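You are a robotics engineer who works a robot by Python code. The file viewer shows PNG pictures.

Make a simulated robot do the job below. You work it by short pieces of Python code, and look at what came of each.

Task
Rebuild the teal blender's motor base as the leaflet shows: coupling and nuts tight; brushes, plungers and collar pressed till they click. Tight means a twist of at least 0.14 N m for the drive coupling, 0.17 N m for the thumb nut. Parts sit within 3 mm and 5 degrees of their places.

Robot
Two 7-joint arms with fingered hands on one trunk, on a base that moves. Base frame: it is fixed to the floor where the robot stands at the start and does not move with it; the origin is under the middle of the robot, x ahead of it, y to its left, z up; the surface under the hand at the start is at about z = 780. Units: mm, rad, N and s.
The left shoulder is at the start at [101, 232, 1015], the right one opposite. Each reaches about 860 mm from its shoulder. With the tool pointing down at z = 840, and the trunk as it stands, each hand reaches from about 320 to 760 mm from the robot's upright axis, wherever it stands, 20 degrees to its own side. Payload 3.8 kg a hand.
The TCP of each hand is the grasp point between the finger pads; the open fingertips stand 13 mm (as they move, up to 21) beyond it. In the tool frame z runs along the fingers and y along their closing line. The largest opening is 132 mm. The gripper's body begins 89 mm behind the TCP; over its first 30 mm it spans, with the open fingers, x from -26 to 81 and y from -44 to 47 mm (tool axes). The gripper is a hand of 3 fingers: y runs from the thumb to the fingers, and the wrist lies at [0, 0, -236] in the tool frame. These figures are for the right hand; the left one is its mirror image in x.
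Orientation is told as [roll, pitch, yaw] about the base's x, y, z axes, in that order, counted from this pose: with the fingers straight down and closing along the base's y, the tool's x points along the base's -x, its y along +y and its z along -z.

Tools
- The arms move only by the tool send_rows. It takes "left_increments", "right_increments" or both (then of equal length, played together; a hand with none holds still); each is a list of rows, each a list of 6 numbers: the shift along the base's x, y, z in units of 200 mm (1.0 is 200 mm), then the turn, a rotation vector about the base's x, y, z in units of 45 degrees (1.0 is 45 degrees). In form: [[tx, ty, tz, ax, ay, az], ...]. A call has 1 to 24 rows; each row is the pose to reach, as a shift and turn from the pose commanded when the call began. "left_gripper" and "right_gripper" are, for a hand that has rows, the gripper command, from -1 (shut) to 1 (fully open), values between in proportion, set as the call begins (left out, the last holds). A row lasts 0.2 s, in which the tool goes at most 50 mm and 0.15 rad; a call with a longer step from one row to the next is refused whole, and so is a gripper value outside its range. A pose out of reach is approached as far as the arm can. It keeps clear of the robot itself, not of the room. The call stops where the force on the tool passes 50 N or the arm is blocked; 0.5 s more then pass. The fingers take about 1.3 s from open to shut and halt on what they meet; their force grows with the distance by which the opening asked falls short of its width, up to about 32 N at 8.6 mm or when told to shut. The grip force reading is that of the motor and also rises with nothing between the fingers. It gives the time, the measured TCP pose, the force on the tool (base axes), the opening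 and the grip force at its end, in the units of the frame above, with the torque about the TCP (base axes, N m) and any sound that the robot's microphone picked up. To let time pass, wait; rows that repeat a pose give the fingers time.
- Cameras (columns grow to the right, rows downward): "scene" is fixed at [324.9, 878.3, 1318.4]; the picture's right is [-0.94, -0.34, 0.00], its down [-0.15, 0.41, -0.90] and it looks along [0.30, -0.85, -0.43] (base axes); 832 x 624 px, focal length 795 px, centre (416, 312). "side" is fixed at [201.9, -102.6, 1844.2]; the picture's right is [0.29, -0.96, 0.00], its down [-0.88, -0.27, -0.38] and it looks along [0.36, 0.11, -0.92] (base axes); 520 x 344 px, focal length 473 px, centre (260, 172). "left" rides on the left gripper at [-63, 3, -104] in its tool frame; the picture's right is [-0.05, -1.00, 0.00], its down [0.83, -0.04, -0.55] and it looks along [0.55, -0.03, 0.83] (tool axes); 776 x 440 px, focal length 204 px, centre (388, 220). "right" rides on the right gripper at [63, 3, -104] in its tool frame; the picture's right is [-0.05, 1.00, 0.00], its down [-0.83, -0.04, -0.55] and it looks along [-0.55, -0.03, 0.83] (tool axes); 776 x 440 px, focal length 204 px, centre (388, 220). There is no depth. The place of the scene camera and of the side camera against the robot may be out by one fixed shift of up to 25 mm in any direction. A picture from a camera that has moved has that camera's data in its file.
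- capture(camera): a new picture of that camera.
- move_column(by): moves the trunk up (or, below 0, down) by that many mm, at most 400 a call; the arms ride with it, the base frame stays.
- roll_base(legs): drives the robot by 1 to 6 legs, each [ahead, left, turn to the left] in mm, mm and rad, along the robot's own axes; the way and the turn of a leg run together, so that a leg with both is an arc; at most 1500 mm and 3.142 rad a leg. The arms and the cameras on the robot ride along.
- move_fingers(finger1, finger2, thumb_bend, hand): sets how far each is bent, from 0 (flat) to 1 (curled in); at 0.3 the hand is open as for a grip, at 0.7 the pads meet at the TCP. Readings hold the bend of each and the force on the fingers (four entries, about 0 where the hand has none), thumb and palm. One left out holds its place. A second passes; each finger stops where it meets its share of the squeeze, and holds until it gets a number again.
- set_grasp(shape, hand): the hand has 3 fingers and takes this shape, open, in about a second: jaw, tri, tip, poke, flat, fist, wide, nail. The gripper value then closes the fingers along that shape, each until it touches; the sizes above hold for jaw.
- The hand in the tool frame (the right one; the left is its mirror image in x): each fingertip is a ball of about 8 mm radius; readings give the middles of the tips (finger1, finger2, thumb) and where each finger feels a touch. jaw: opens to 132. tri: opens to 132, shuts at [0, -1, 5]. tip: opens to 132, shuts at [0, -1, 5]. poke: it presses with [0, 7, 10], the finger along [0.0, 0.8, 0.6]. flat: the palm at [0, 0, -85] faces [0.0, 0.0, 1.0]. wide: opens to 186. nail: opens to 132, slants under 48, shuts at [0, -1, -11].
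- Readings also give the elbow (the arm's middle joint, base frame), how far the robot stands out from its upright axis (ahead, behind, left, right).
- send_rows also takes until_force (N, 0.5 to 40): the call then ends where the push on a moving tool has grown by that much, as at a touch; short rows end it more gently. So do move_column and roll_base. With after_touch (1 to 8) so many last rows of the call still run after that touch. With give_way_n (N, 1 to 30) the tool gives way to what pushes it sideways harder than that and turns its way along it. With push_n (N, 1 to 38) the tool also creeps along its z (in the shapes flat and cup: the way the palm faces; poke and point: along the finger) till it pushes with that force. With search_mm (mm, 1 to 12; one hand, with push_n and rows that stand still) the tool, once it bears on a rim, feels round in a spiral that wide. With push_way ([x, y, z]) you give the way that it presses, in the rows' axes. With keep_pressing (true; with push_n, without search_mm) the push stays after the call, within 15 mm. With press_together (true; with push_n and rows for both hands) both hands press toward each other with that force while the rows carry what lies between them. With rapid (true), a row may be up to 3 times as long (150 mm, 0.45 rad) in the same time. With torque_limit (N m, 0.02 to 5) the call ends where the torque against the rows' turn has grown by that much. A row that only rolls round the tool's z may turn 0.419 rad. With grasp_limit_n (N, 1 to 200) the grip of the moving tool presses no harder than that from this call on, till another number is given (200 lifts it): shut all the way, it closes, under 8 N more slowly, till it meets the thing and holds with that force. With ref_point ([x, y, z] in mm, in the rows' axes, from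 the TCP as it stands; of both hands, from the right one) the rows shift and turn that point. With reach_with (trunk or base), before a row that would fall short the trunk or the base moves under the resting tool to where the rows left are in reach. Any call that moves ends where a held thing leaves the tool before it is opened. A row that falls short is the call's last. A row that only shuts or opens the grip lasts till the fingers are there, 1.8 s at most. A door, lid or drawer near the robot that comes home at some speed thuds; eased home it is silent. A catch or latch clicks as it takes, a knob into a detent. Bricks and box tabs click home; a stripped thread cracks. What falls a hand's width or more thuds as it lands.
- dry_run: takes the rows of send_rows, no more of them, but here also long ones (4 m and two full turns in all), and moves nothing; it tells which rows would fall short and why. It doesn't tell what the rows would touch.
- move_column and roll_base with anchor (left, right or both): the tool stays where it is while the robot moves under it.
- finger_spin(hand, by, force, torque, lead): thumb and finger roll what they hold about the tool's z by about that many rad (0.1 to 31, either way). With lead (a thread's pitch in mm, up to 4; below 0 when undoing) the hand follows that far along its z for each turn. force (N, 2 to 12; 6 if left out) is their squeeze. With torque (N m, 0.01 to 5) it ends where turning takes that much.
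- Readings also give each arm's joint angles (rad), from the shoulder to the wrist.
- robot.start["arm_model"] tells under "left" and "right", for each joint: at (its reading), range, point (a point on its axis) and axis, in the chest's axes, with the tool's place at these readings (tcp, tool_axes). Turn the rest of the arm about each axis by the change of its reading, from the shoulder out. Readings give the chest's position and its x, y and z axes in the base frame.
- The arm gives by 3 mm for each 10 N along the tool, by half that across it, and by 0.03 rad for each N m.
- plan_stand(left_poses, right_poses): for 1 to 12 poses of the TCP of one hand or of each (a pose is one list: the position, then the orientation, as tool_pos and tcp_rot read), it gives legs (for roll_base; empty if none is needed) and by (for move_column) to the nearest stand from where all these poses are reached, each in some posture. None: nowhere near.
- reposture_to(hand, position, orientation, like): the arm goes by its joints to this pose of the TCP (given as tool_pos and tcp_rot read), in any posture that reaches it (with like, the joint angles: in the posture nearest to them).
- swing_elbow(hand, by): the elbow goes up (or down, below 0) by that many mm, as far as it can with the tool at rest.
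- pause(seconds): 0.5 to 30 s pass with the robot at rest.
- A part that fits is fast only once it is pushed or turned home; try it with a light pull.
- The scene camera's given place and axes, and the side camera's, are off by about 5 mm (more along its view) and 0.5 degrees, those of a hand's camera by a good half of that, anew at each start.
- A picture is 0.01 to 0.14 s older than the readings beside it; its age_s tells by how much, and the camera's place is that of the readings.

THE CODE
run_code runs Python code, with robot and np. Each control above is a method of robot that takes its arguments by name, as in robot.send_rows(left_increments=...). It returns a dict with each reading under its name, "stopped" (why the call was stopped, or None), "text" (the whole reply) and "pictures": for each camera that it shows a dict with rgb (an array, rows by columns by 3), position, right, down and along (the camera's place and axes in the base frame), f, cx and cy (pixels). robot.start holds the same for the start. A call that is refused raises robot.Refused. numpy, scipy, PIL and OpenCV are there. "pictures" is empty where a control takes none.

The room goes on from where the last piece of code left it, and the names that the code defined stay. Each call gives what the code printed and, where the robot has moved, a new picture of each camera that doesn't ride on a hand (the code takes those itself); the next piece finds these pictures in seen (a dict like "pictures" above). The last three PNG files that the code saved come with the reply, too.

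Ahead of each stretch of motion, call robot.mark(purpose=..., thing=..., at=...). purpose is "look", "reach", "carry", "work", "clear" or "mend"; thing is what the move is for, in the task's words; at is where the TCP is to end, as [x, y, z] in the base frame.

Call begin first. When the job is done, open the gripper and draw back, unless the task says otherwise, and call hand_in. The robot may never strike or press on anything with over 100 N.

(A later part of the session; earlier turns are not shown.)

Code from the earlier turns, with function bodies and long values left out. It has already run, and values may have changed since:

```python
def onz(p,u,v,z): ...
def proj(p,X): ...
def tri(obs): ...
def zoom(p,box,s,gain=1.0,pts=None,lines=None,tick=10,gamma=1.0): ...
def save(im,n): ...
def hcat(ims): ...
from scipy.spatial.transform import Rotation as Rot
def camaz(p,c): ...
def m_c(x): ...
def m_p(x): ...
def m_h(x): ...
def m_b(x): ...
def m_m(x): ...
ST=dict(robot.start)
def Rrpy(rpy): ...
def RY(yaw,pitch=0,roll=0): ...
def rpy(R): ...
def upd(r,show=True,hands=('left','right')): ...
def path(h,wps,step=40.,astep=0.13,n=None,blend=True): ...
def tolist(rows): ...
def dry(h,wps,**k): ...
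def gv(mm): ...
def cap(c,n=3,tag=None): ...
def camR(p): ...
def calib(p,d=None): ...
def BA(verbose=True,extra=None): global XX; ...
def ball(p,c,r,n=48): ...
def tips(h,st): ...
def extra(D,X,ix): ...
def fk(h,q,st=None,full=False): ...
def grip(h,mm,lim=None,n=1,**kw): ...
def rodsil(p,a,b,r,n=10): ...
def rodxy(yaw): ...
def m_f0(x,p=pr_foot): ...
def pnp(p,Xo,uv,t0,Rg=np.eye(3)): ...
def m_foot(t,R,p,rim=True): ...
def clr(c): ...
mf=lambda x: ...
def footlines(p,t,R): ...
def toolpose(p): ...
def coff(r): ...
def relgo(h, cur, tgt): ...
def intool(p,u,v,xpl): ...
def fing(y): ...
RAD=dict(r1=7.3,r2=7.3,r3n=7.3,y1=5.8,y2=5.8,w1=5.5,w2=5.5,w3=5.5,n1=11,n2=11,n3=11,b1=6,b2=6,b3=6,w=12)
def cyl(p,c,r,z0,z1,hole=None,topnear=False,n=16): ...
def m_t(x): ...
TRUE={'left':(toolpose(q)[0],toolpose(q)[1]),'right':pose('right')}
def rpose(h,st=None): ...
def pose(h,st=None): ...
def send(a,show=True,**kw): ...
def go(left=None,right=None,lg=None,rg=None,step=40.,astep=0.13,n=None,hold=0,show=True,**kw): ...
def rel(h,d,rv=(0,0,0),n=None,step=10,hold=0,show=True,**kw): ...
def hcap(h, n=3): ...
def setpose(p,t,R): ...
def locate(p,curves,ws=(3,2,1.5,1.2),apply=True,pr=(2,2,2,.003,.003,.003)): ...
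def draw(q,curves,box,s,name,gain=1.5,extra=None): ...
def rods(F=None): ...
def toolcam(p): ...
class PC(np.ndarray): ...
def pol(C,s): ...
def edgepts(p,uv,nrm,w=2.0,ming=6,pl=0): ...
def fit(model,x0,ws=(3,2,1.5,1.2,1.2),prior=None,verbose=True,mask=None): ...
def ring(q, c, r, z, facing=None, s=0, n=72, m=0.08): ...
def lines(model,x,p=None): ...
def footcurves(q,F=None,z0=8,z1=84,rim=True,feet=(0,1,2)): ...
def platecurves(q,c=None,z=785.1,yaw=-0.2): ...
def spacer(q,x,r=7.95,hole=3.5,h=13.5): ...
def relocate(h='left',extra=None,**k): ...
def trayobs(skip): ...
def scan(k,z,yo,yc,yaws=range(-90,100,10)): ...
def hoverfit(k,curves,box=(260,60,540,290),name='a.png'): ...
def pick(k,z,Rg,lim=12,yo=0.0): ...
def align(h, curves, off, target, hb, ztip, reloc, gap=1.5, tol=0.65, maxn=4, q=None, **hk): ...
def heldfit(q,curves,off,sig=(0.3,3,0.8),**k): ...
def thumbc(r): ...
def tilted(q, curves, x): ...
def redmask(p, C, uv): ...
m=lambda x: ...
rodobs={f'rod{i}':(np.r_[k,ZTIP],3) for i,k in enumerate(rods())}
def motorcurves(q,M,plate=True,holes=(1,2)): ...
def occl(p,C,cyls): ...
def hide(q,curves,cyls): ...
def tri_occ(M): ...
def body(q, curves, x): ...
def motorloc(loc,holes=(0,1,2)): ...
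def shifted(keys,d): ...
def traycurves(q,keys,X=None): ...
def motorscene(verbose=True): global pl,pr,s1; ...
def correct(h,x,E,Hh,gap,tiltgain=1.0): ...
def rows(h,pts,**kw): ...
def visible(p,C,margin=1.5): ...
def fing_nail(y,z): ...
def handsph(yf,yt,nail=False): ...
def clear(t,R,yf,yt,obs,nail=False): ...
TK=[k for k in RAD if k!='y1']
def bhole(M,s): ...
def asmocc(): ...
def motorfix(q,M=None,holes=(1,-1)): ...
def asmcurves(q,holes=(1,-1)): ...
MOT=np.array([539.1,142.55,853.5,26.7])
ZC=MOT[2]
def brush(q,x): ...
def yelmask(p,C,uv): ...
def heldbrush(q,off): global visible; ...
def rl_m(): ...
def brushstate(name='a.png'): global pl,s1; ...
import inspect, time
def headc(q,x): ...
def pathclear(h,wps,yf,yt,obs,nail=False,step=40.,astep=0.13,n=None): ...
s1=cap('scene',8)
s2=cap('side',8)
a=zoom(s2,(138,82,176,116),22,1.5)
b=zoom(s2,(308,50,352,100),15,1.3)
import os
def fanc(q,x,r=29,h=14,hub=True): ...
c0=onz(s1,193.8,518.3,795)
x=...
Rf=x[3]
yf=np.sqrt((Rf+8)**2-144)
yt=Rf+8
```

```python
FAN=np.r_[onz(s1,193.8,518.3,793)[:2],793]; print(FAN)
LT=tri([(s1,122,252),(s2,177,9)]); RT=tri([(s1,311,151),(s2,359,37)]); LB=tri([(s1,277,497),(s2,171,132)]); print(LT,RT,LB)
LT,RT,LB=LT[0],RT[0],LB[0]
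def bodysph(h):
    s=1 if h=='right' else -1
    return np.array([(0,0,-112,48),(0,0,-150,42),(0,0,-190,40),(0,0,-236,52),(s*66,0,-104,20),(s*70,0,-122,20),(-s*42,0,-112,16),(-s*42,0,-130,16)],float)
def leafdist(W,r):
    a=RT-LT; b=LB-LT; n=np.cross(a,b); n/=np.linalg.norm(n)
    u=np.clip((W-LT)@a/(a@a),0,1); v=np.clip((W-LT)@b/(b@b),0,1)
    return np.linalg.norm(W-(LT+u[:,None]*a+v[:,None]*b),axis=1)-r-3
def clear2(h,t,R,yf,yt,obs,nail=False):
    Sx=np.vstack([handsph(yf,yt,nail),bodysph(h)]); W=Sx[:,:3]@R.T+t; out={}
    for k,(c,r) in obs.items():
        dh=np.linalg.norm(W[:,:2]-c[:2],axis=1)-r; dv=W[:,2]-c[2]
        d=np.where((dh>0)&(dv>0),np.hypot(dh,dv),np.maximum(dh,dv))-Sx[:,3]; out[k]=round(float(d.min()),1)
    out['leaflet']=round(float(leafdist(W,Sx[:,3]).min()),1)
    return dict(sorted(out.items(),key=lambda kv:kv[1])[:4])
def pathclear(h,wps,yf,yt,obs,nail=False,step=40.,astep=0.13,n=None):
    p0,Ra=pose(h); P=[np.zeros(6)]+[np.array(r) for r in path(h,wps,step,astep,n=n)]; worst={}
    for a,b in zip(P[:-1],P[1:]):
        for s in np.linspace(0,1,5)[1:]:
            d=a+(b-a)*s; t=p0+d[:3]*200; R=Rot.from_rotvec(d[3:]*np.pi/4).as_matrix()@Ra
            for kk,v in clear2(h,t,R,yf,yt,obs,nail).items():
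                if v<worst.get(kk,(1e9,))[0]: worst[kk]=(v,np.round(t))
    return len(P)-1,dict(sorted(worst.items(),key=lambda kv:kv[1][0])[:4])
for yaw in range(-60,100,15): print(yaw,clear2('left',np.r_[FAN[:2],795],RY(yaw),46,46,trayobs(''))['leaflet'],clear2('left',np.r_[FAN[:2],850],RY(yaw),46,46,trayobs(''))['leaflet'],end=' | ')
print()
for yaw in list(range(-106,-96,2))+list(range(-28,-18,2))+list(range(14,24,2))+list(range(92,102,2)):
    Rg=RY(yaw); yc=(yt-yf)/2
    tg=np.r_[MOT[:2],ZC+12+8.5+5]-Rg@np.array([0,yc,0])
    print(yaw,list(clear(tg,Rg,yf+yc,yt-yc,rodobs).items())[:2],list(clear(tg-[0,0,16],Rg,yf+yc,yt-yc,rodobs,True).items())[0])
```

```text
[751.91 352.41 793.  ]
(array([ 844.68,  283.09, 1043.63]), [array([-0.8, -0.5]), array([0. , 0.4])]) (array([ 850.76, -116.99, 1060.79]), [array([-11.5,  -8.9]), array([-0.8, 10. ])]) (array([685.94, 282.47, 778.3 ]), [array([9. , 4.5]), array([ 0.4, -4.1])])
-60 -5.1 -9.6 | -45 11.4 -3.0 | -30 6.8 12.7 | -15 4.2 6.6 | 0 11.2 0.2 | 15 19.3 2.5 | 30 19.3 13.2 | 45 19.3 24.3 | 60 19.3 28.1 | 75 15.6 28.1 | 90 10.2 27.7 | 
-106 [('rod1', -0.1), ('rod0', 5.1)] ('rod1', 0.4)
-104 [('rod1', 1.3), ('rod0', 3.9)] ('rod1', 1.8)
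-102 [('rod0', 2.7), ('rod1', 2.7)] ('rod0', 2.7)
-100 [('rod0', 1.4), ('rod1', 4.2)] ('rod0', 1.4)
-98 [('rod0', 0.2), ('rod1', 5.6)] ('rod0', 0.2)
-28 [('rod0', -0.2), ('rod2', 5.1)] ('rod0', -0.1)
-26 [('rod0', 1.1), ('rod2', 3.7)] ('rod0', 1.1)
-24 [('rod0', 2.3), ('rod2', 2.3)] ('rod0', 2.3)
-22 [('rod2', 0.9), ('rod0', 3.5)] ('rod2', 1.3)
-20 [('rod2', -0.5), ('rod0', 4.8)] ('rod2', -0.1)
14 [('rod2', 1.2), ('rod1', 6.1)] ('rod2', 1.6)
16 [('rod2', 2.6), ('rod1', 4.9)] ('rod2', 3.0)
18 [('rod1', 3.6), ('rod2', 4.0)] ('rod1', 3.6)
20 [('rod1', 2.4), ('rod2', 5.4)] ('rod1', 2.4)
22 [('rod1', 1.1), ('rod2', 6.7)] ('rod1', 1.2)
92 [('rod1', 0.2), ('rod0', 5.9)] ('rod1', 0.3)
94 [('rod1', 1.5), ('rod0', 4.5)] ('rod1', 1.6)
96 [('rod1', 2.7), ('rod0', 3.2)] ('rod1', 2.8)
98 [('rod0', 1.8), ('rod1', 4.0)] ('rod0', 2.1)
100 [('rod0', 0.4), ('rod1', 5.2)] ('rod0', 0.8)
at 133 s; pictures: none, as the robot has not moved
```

```python
t,R=TRUE['left']; Rg=RY(38)
W0=[(t+[0,0,30],R),(t+[2,4,62],R)]
W=[(np.array([600,215,935.]),RY(-50)),(np.array([690,335,915.]),RY(12)),(np.r_[FAN[:2]+[-6,4],865],RY(36)),(np.r_[FAN[:2],830],Rg)]
ob=dict(trayobs('')); ob.update(rodobs); ob['shaft']=(np.r_[MOT[:2],ZC+44],3)
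print(pathclear('left',W0,13,13,ob,True))
robot.mark(purpose='reach',thing='fan',at=[float(FAN[0]),float(FAN[1]),794.0])
r=go(left=W0,step=30)
pc=pathclear('left',W,46,46,ob,False,astep=0.14); print(pc)
if min(v[0] for v in pc[1].values())>5:
    r=go(left=W,lg=76,astep=0.14)
    print(ST['left_fingertips'])
    q=hcap('left'); save(zoom(q,(0,0,776,440),2,1.3,lines=lines(lambda _:[(q,C) for C in fanc(q,FAN,27.7,12)+traycurves(q,TK)],None),tick=50),'a.png')
```

```text
(2, {'shaft': (3.7, array([561., 125., 877.])), 'rod2': (13.6, array([561., 124., 861.])), 'rod0': (14.3, array([561., 125., 884.])), 'rod1': (24.6, array([561., 124., 861.]))})
t 134.6 stopped: None
   left joints allow a turn about the tool's z of [0.698, -5.585]
   left [562.3, 127.9, 916.6] [ -0.29  -0.34 -95.68] F [0.2, 0.5, -0.6] M [-0.02, -0.03, -0.06] gap 9.5 gf 0.2 ff [0.0, 0.1, 0.1, 0.1, 0.0, 0.1]
   est left [562.73 128.1  915.52] [ -0.02  -0.4  -95.76]
(19, {'leaflet': (7.8, array([734., 352., 874.])), 'shaft': (12.6, array([571., 147., 920.])), 'rod1': (24.8, array([569., 144., 919.])), 'rod2': (29.2, array([563., 130., 916.]))})
t 138.2 stopped: None
   left hand out of reach, approached as far as the arm can row 16 (row 16: the arm is stretched; short by 24.0 mm and 0.14 rad)
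   left joints allow a turn about the tool's z of [1.745, -4.363]
   left [700.7, 338.2, 903.9] [-0.4   0.4  17.48] F [0.6, 0.6, 0.5] M [-0.02, 0.04, -0.02] gap 77.0 gf 0.1 ff [0.0, 0.0, 0.0, 0.0, 0.0, 0.0]
   est left [731.43 346.72 859.56] [-0.14  0.18 29.79]
[[-11.8, 45.8, 4.8], [11.6, 45.9, 4.8], [-0.3, -47.6, 3.9]]
at 138 s; pictures: scene, side, a.png
```

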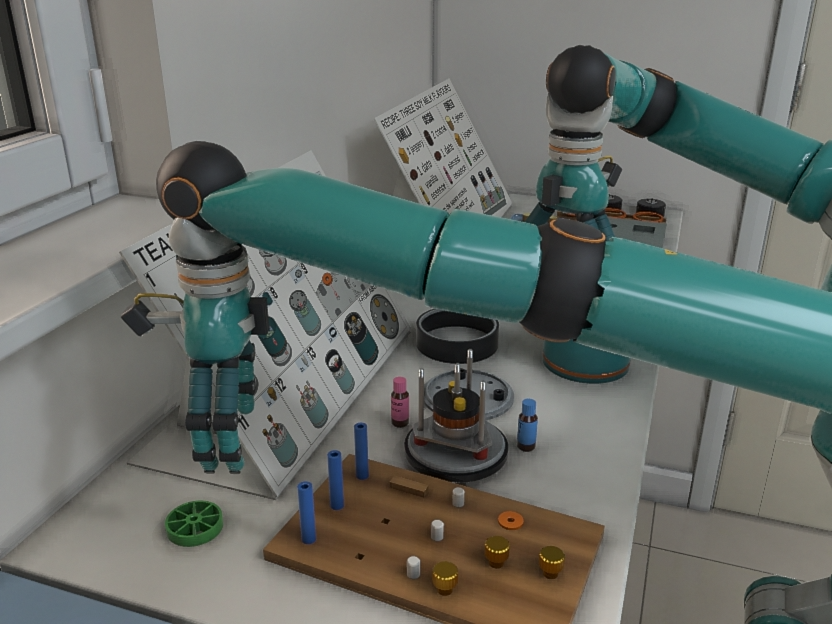

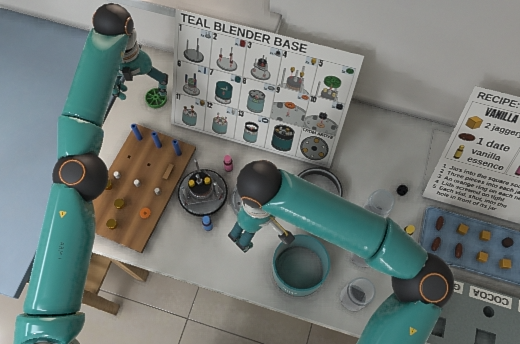

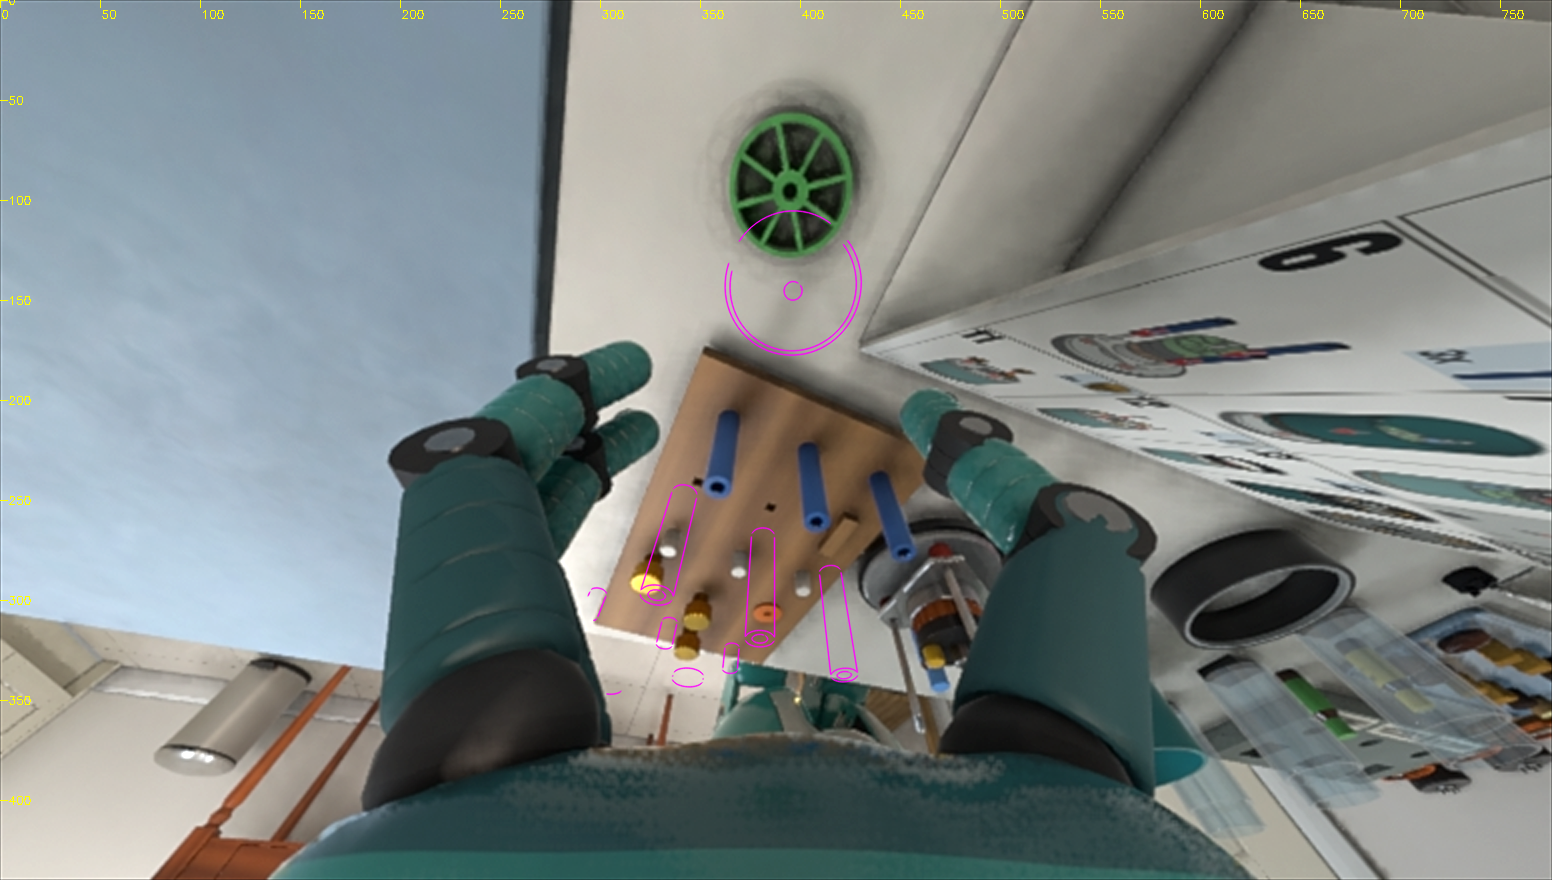

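```python
TRUE['left']=rpose('left')
q=locate(hcap('left'),lambda q:traycurves(q,TK)+fanc(q,FAN,27.7,12))
for kk in ['trunk travel left (down, up)','robot x, y, heading','stands out','chest position','chest axes','left_joint angles','left_elbow']: print(kk,ST[kk])
Rg=RY(38)
dry('left',[(np.r_[FAN[:2],830],Rg),(np.r_[FAN[:2],795],Rg)])
print(robot.plan_stand(left_poses=[[float(FAN[0]),float(FAN[1]),795,0,0,0.66],[float(FAN[0]),float(FAN[1]),850,0,0,0.66],[539,142,920,0,0,0.3],[539,142,875,0,0,0.3]]))
```

```text
locate shift [-0.16  1.   -0.6 ] [ 0.24 -0.1   0.31] -> tool [700.85 339.32 903.12] [-0.21  0.24 17.79]
trunk travel left (down, up) [-301.0, 180.0]
robot x, y, heading [-0.7, 3.0, 0.005]
stands out [786.0, 289.0, 414.0, 373.0]
chest position [55.6, -0.3, 1002.8]
chest axes [[0.8441, -0.0001, -0.5362], [-0.0001, 1.0, -0.0002], [0.5362, 0.0002, 0.8441]]
left_joint angles [2.269, 0.784, -1.417, 0.222, -1.492, 1.777, -1.323]
left_elbow [415.8, 294.5, 1076.6]
6 left hand would fall short: row 1, 2, 3, 4, 5, 6 (row 1: the arm is stretched; short by 9.0 mm and 0.035 rad; no clear posture reaches the last pose from here; it does with the base 100.0 mm ahead and 0.0 to the left; it does with the tool turned by [0.314, -0.419, 0.0] rad about the base axes; with reach_with the robot looks for a place from which the rows are in reach)
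left fingertips at the last pose, as now bent (base frame): [[735.0, 397.0, 790.0], [716.0, 382.0, 790.0], [783.0, 316.0, 791.0]]
{'stopped': None, 'text': 'legs: [[150.0, 75.0, 0.0]]\nby: 0.0', 'legs': [[150.0, 75.0, 0.0]], 'by': 0.0, 'pictures': {}}
at 138 s; pictures: scene, side
```

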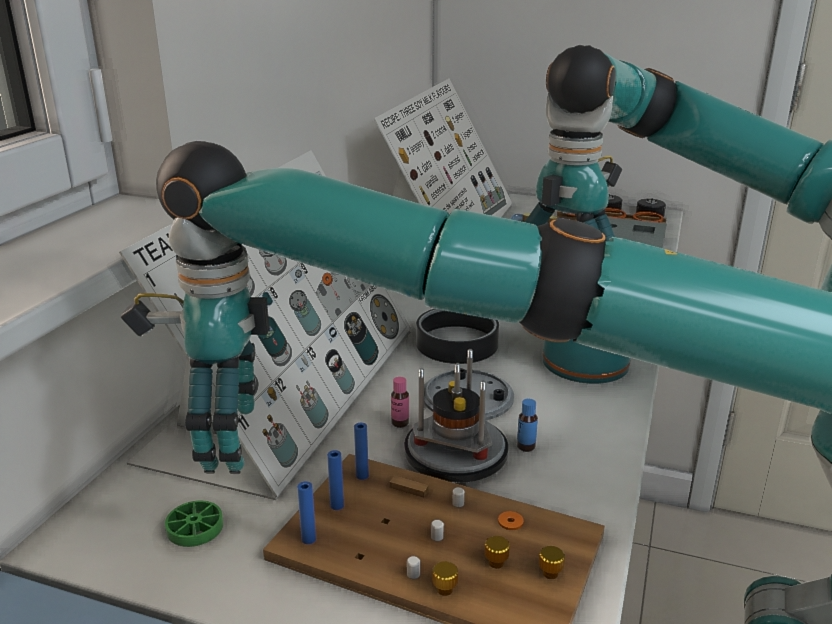

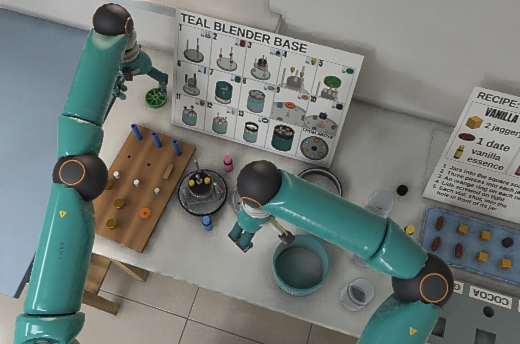

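```python
s1=cap('scene',4); s2=cap('side',4)
def grid(p,z,xs,ys,col):
    L=[]
    for x in xs: L.append((proj(p,np.array([[x,y,z] for y in np.linspace(ys[0],ys[-1],20)])),col))
    for y in ys: L.append((proj(p,np.array([[x,y,z] for x in np.linspace(xs[0],xs[-1],20)])),col))
    return L
save(zoom(s2,(0,150,400,344),4.5,1.5,lines=grid(s2,0,[200,300,400],[-300,-150,0,150,300,450,600],(255,0,255)),tick=20),'a.png')
save(zoom(s1,(560,380,832,624),4,1.5,lines=grid(s1,0,[200,300,400],[-600,-450,-300,-150,0,150],(255,0,255)),tick=20),'b.png')
for uv in [(110,312),(108,280),(75,280),(62,250)]: print(uv,onz(s2,*uv,0),onz(s2,*uv,400))
for uv in [(745,600),(770,580)]: print(uv,onz(s1,*uv,100),onz(s1,*uv,250))
print(onz(s2,200,270,781),onz(s2,330,325,781),onz(s1,640,560,781),onz(s1,660,380,781))
print(robot.start['stands out'])
q=cap('right',2); save(zoom(q,(0,0,776,440),2,1.3,tick=50),'c.png')
```

```text
(110, 312) [226.12 493.74   0.  ] [221.67 366.78 400.  ]
(108, 280) [334.41 550.22   0.  ] [306.72 411.15 400.  ]
(75, 280) [296.76 672.78   0.  ] [277.15 507.41 400.  ]
(62, 250) [389.44 773.69   0.  ] [349.94 586.67 400.  ]
(745, 600) [  99.14 -482.06  100.  ] [ 127.46 -315.59  250.  ]
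(770, 580) [  48.4  -558.18  100.  ] [  82.94 -382.39  250.  ]
[362.69  87.52 781.  ] [ 333.23 -225.02  781.  ] [321.71 252.52 781.  ] [ 326.58 -106.27  781.  ]
[525.0, 289.0, 498.0, 477.0]
at 138 s; pictures: a.png, b.png, c.png
```

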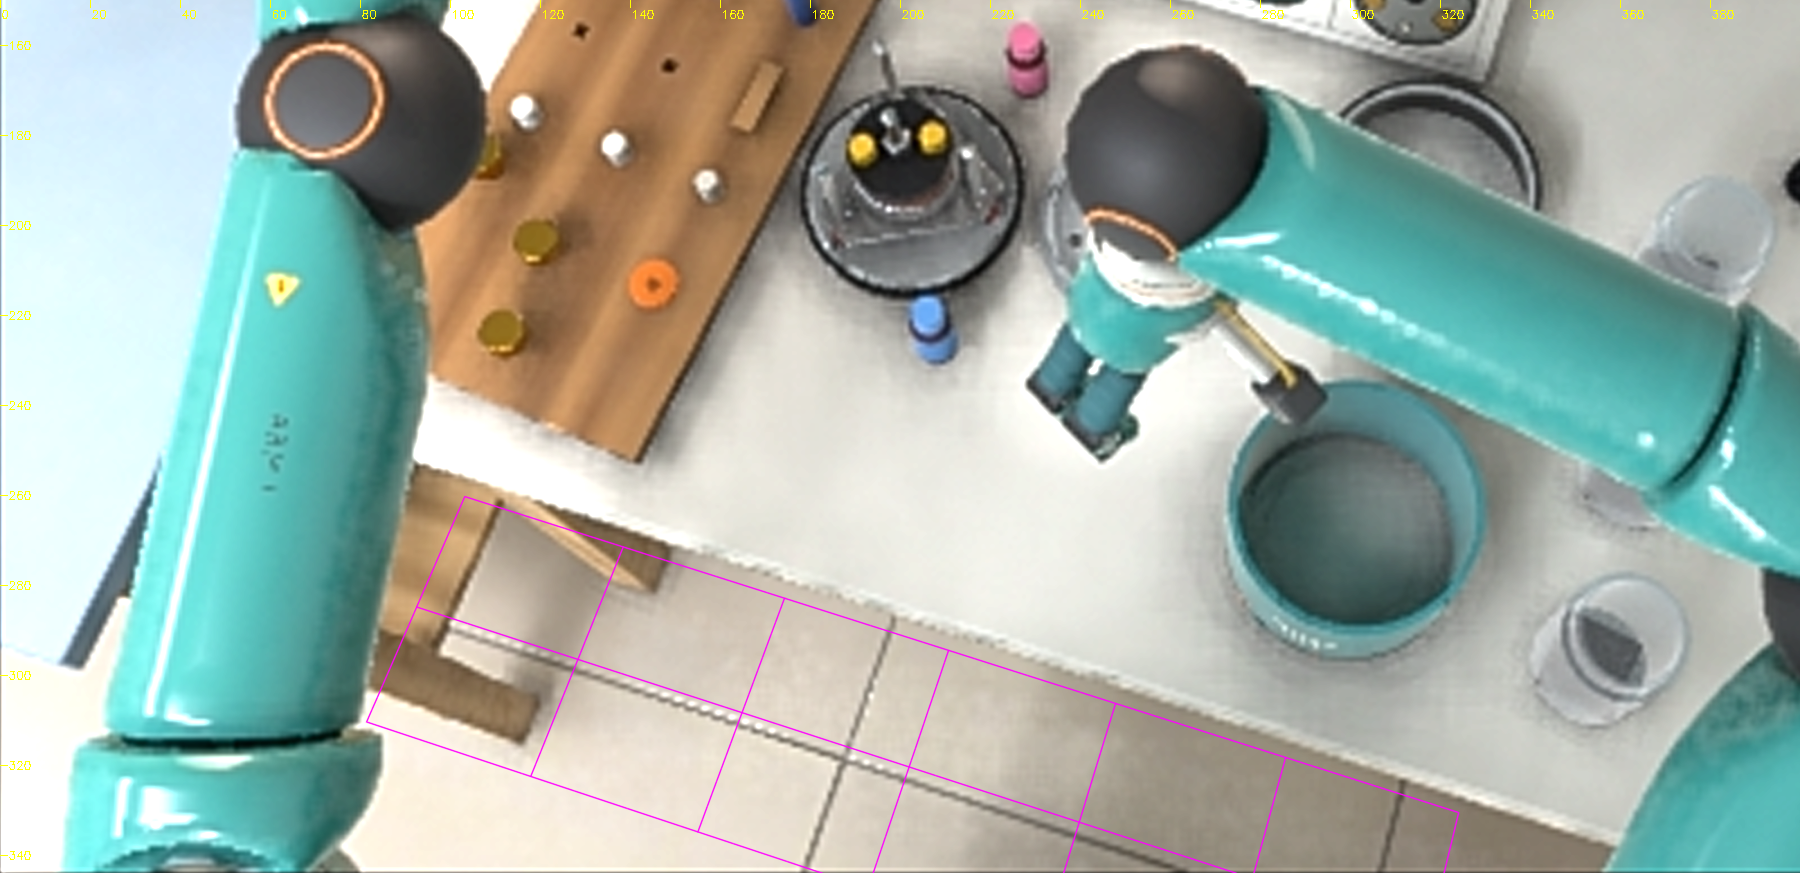

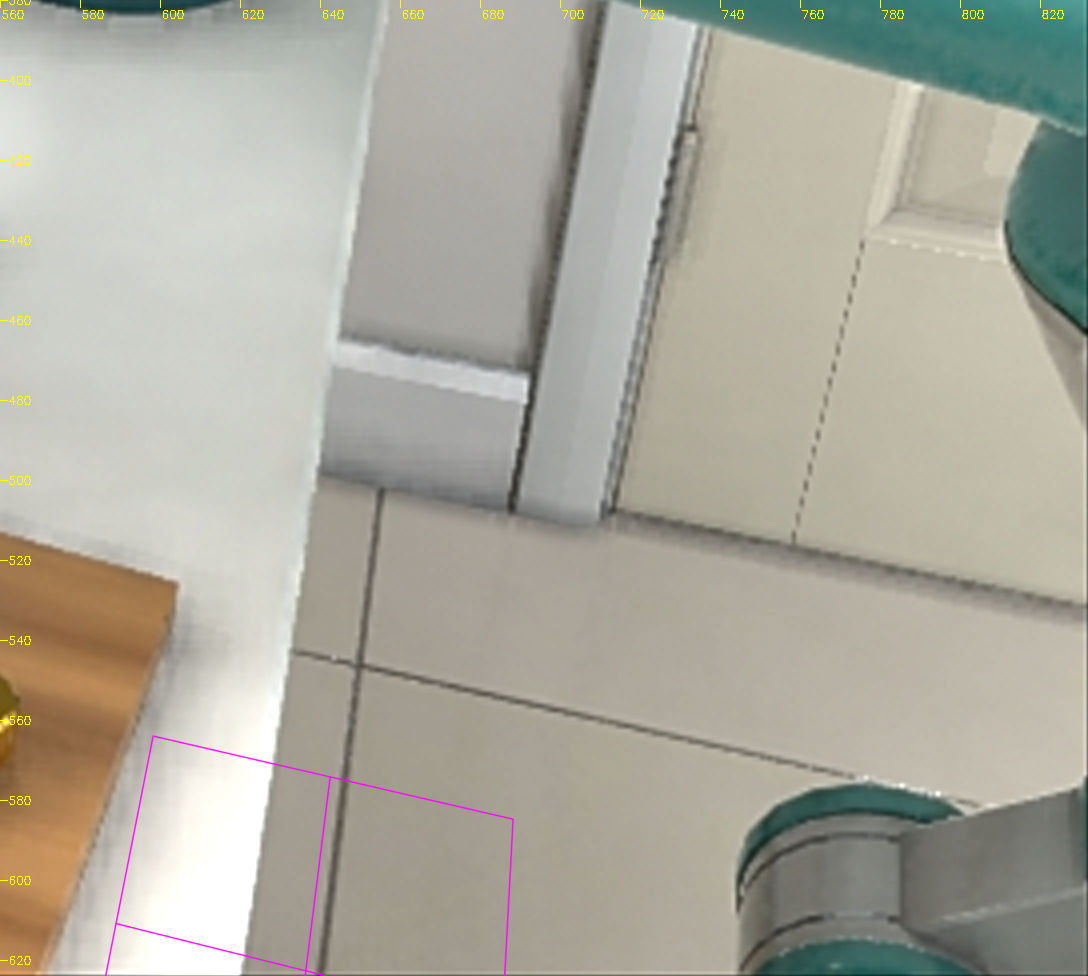

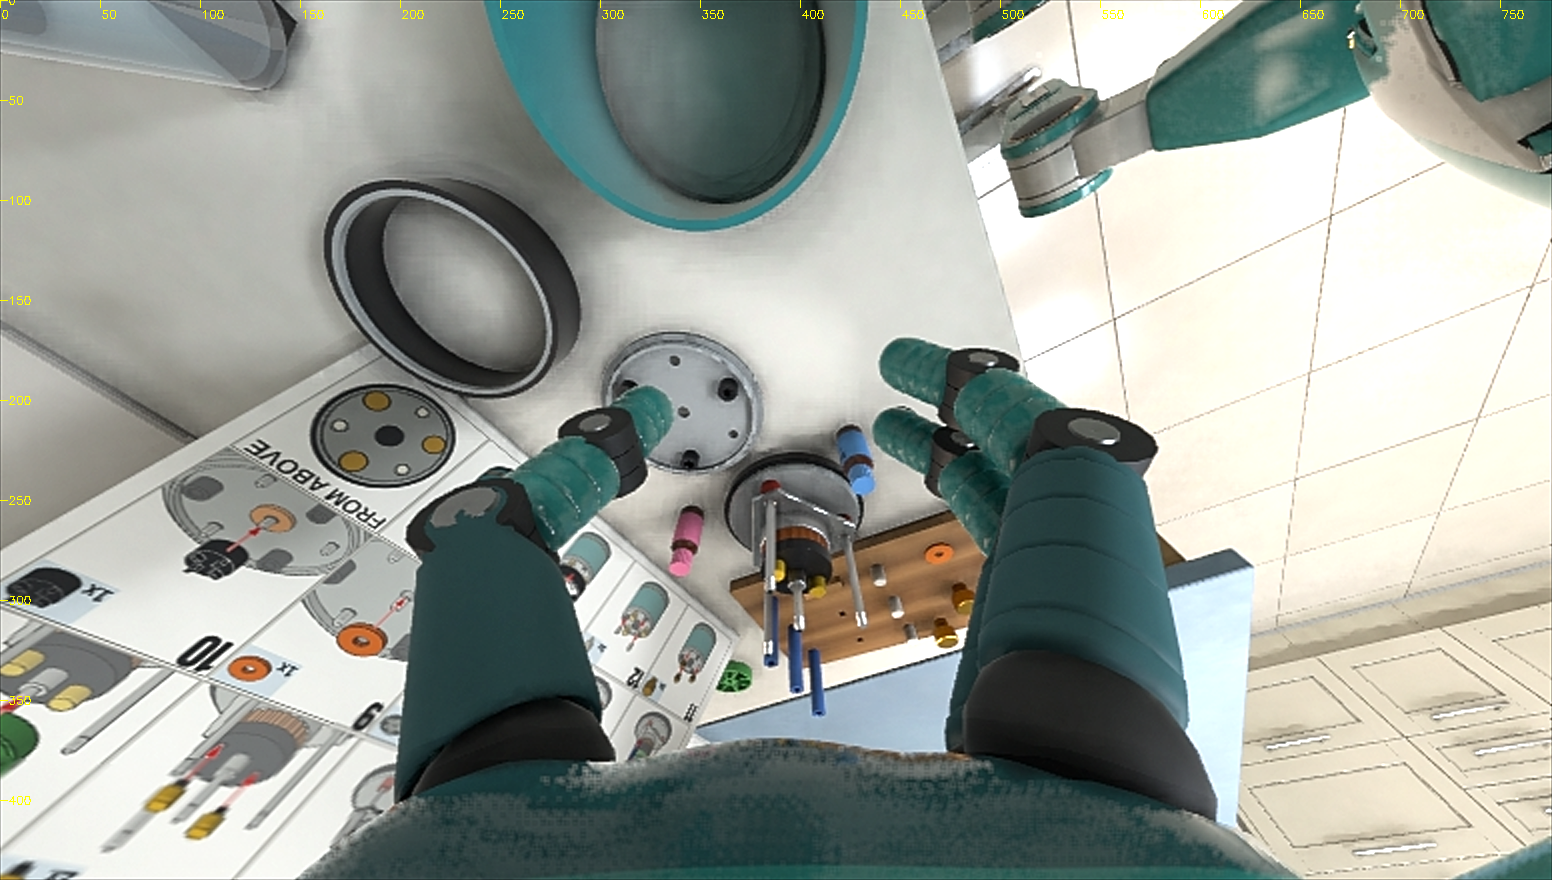

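```python
robot.mark(purpose='reach',thing='fan',at=[float(FAN[0]),float(FAN[1]),794.0])
r=robot.roll_base(legs=[[70,0,0]],anchor='both'); upd(r)
for kk in ['robot x, y, heading','chest position','left_elbow']: print(kk,ST[kk])
TRUE['left']=rpose('left'); TRUE['right']=rpose('right')
q=locate(hcap('left'),lambda q:traycurves(q,TK)+fanc(q,FAN,27.7,12),ws=(5,3,2,1.5,1.2))
save(zoom(q,(200,0,600,400),3,1.3,lines=lines(lambda _:[(q,C) for C in fanc(q,FAN,27.7,12)+traycurves(q,TK)],None),tick=50),'a.png')
Rg=RY(38)
W=[(np.r_[FAN[:2]+[-16,4],868],RY(33)),(np.r_[FAN[:2],825],Rg)]
dry('left',W+[(np.r_[FAN[:2],795],Rg)]); print(pathclear('left',W,46,47,trayobs(''),False,step=25))
```

```text
t 140.5 stopped: None
   left [702.2, 337.4, 903.6] [-0.34  0.46 17.48] F [0.1, 0.0, -0.6] M [-0.01, -0.01, -0.03] gap 77.0 gf 0.2 ff [0.1, 0.1, 0.1, 0.1, 0.0, 0.1]
   right [455.4, -26.2, 943.9] [ 0.11 -0.11 61.76] F [-1.4, 0.6, -0.2] M [0.0, 0.0, 0.0] gap 62.0 gf 0.0 ff [0.1, 0.1, 0.1, 0.0, 0.0, 0.0]
robot x, y, heading [70.6, 1.4, 0.003]
chest position [124.2, -0.2, 1006.3]
left_elbow [423.5, 426.6, 1082.9]
   locate shift [-0.32  1.31 -0.38] [ 0.31 -0.08  0.13] -> tool [702.09 339.16 903.01] [-0.07  0.28 17.61]
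6 every row is in reach
left fingertips at the last pose, as now bent (base frame): [[733.0, 395.0, 790.0], [714.0, 380.0, 790.0], [781.0, 314.0, 791.0]]
(6, {'leaflet': (9.8, array([735., 354., 864.])), 'b3': (59.4, array([704., 340., 902.])), 'b2': (88.5, array([704., 340., 902.])), 'b1': (109.8, array([704., 340., 902.]))})
at 141 s; pictures: scene, side, a.png
```

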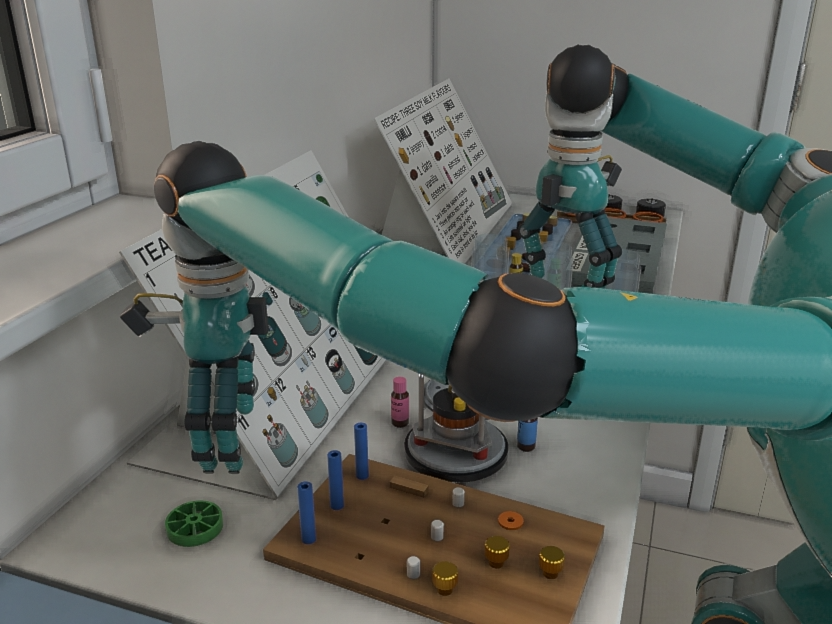

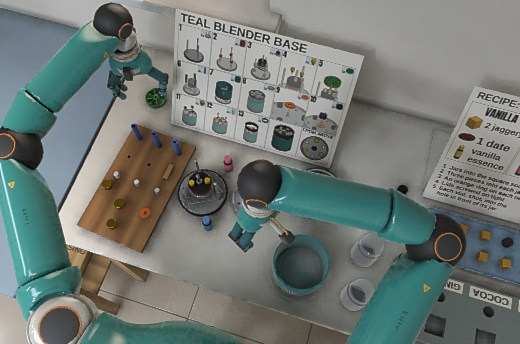

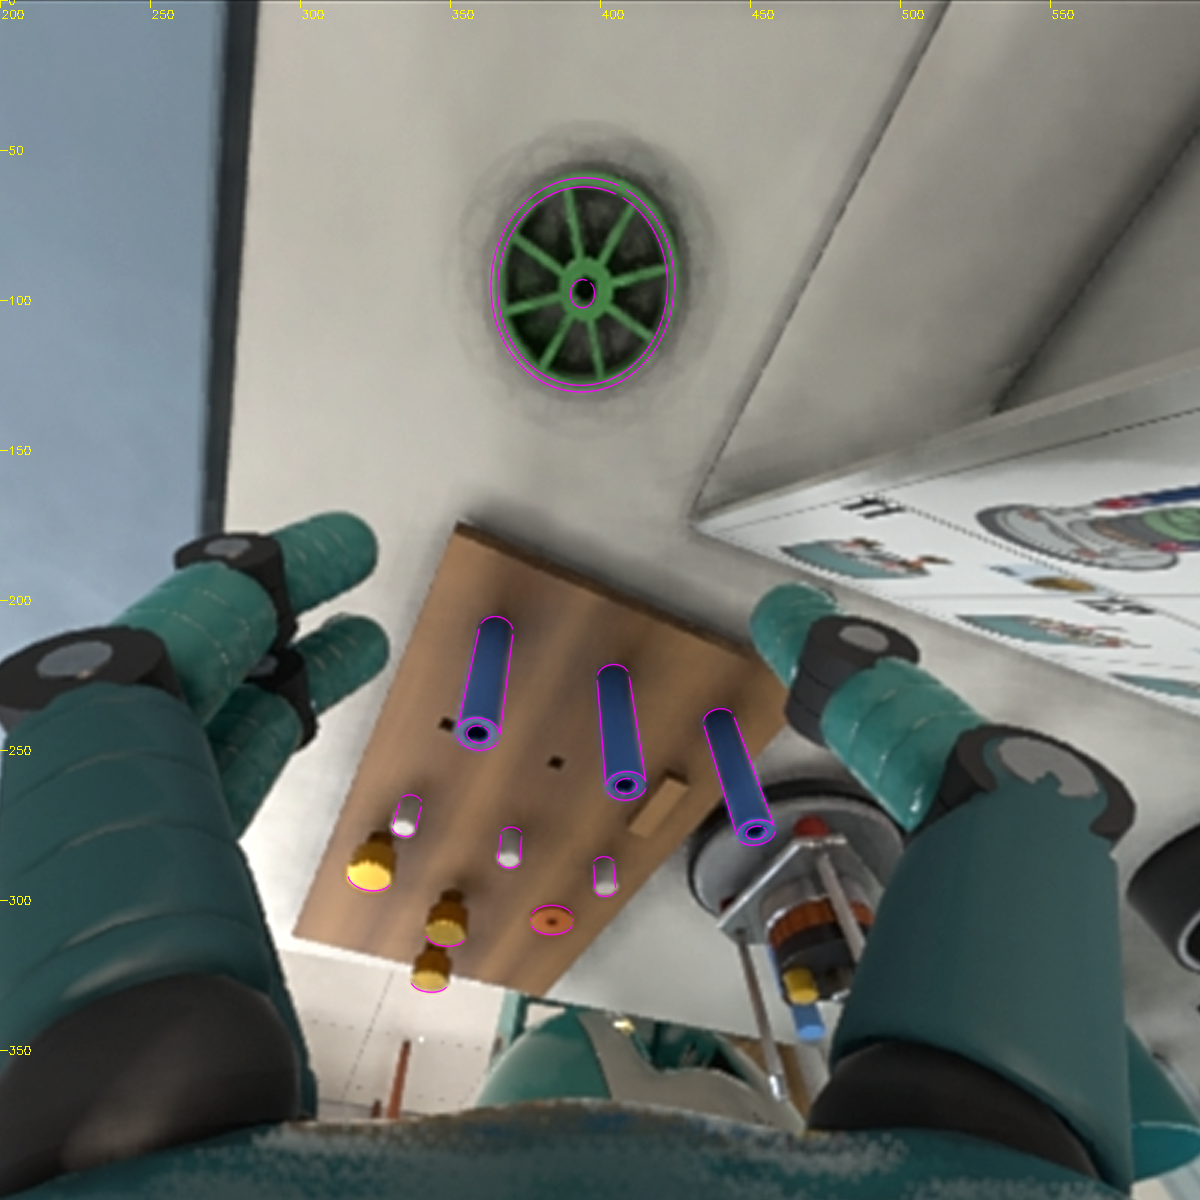

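```python
def fanc(q,x,r=27.7,h=12,hole=3.6):
    c=x[:2];z=x[2]
    return [ring(q,c,r,z,False,1),ring(q,c,r,z-h,True,1),ring(q,c,r-2,z,False,1),ring(q,c,hole,z,None,1,18)]
q=locate(hcap('left'),lambda q:traycurves(q,TK))
x=fit(lambda x:[(q,C) for C in fanc(q,[x[0],x[1],793],x[2])],[FAN[0],FAN[1],27.7]); FAN[:2]=x[:2]
Rg=RY(42); tg=np.r_[FAN[:2],795]-Rg@np.array([0,0.6,0])
W=[(np.r_[tg[:2]+[-20,8],868],RY(36)),(np.r_[tg[:2]+[0,2],838],Rg),(np.r_[tg[:2],818],Rg)]
print(pathclear('left',W,46,47,trayobs(''),False,step=25))
r=go(left=W,step=25,lg=72)
q=hcap('left'); 
x=fit(lambda x:[(q,C) for C in fanc(q,x[:3],x[3])],[FAN[0],FAN[1],793,27.7],ws=(5,3,2,1.5,1.2),prior=(5,5,3,0.3)); t,R=toolpose(q); print('fan in tool',R.T@(x[:3]-t)); print(ST['left_fingertips'])
draw(q,fanc(q,x[:3],x[3]),(280,90,500,290),5,'a.png',gain=1.2)
```

```text
locate shift [ 0.11 -0.51 -0.45] [-0.03  0.05 -0.13] -> tool [702.05 338.73 902.64] [-0.08  0.34 17.47]
fit [752.51 351.2   27.09] n 137 medres 0.29
(7, {'leaflet': (12.3, array([732., 355., 868.])), 'b3': (58.8, array([705., 341., 899.])), 'b2': (88.0, array([703., 339., 901.])), 'b1': (109.1, array([703., 339., 901.]))})
t 142.3 stopped: None
   left joints allow a turn about the tool's z of [2.269, -3.665]
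   left [753.5, 350.3, 818.6] [-0.06  0.23 41.94] F [-0.1, -0.5, 0.2] M [0.01, -0.01, 0.02] gap 72.0 gf 0.1 ff [0.0, 0.1, 0.0, 0.0, 0.1, 0.0]
   est left [753.06 350.64 818.15] [-0.01  0.06 41.99]
fit [753.01 351.63 793.45  27.45] n 116 medres 0.21
fan in tool [-0.65  0.77 24.7 ]
[[-11.4, 43.9, 5.1], [12.4, 43.8, 4.5], [-0.1, -44.6, 3.5]]
at 142 s; pictures: scene, side, a.png
```

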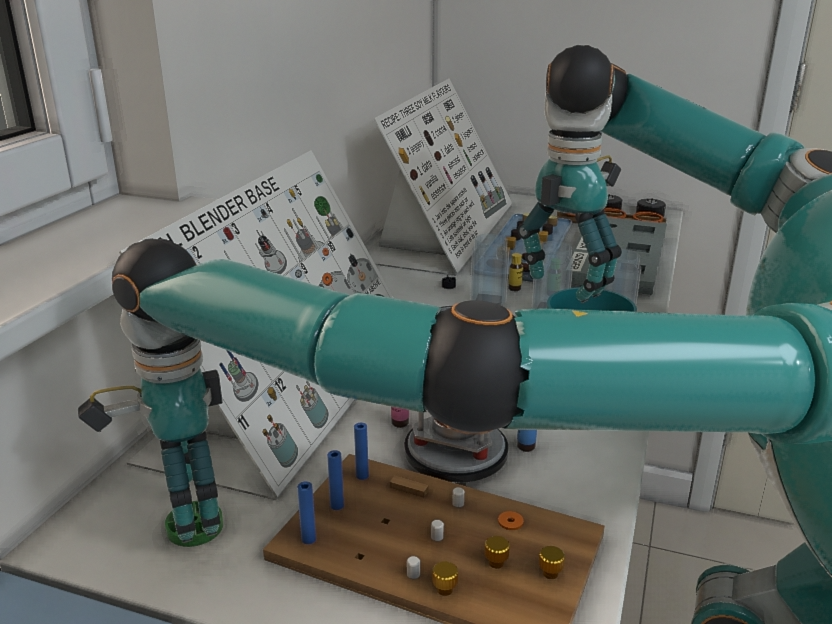

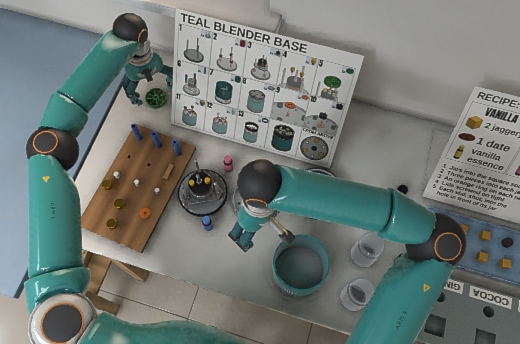

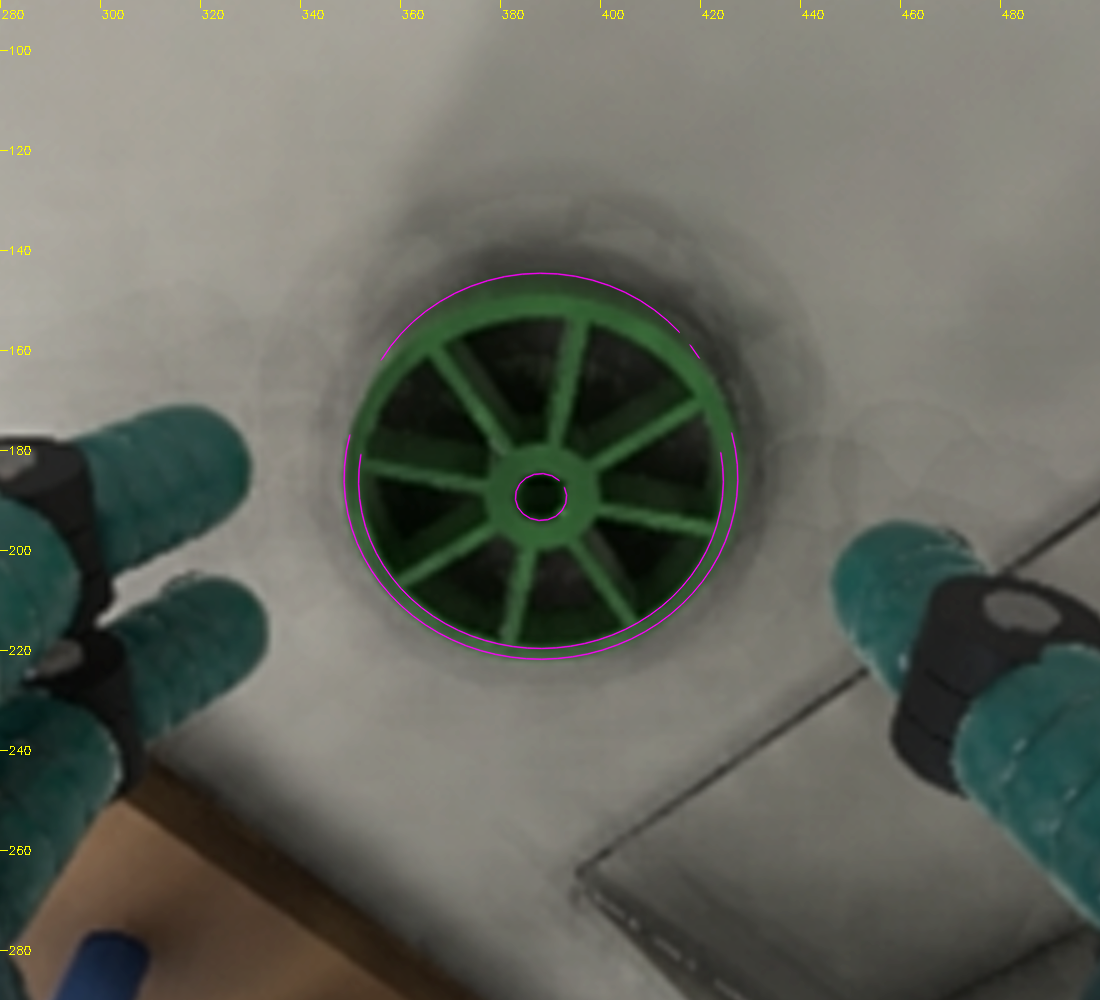

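```python
d=R@np.array([-1.0,0,0])
r=rows('left',[[d[0],d[1],-8],[d[0],d[1],-16],[d[0],d[1],-20],[d[0],d[1],-22],[d[0],d[1],-23.2]],until_force=2)
r=grip('left',44,10,n=3)
q=hcap('left'); foff=np.array([0.3,0.7,2.0])
xf,foff=heldfit(q,fanc,foff,sig=(2,2,1))
draw(q,fanc(q,xf),(280,110,500,290),5,'a.png',gain=1.2)
```

```text
t 143.9 stopped: None
   left joints allow a turn about the tool's z of [2.269, -3.665]
   left [754.4, 350.7, 795.6] [-0.06  0.17 41.94] F [-1.0, 0.8, 0.2] M [0.0, -0.03, -0.01] gap 72.0 gf 0.1 ff [0.0, 0.0, 0.0, 0.0, 0.0, 0.0]
   est left [753.82 351.29 794.97] [-0.02  0.06 41.98]
t 145.7 stopped: None
   left_mean force [-0.03, 0.06, 0.02]
   right_mean force [-0.28, -0.04, -0.04]
   left joints allow a turn about the tool's z of [2.269, -3.665]
   left [754.4, 350.8, 795.7] [-0.06  0.17 41.94] F [-0.9, -0.5, 0.3] M [0.02, 0.02, 0.0] gap 42.5 gf 0.1 ff [0.1, 0.0, 0.0, 0.0, 0.0, 0.0]
   tips [[-12.4, 30.2, -10.4], [11.7, 29.1, -10.0], [0.4, -30.6, -12.0]] [0.61, 0.61, 0.43]
fit [1.46 0.16 3.69] n 93 medres 0.29
   in tool [1.46 0.16 3.69]
at 146 s; pictures: scene, side, a.png
```

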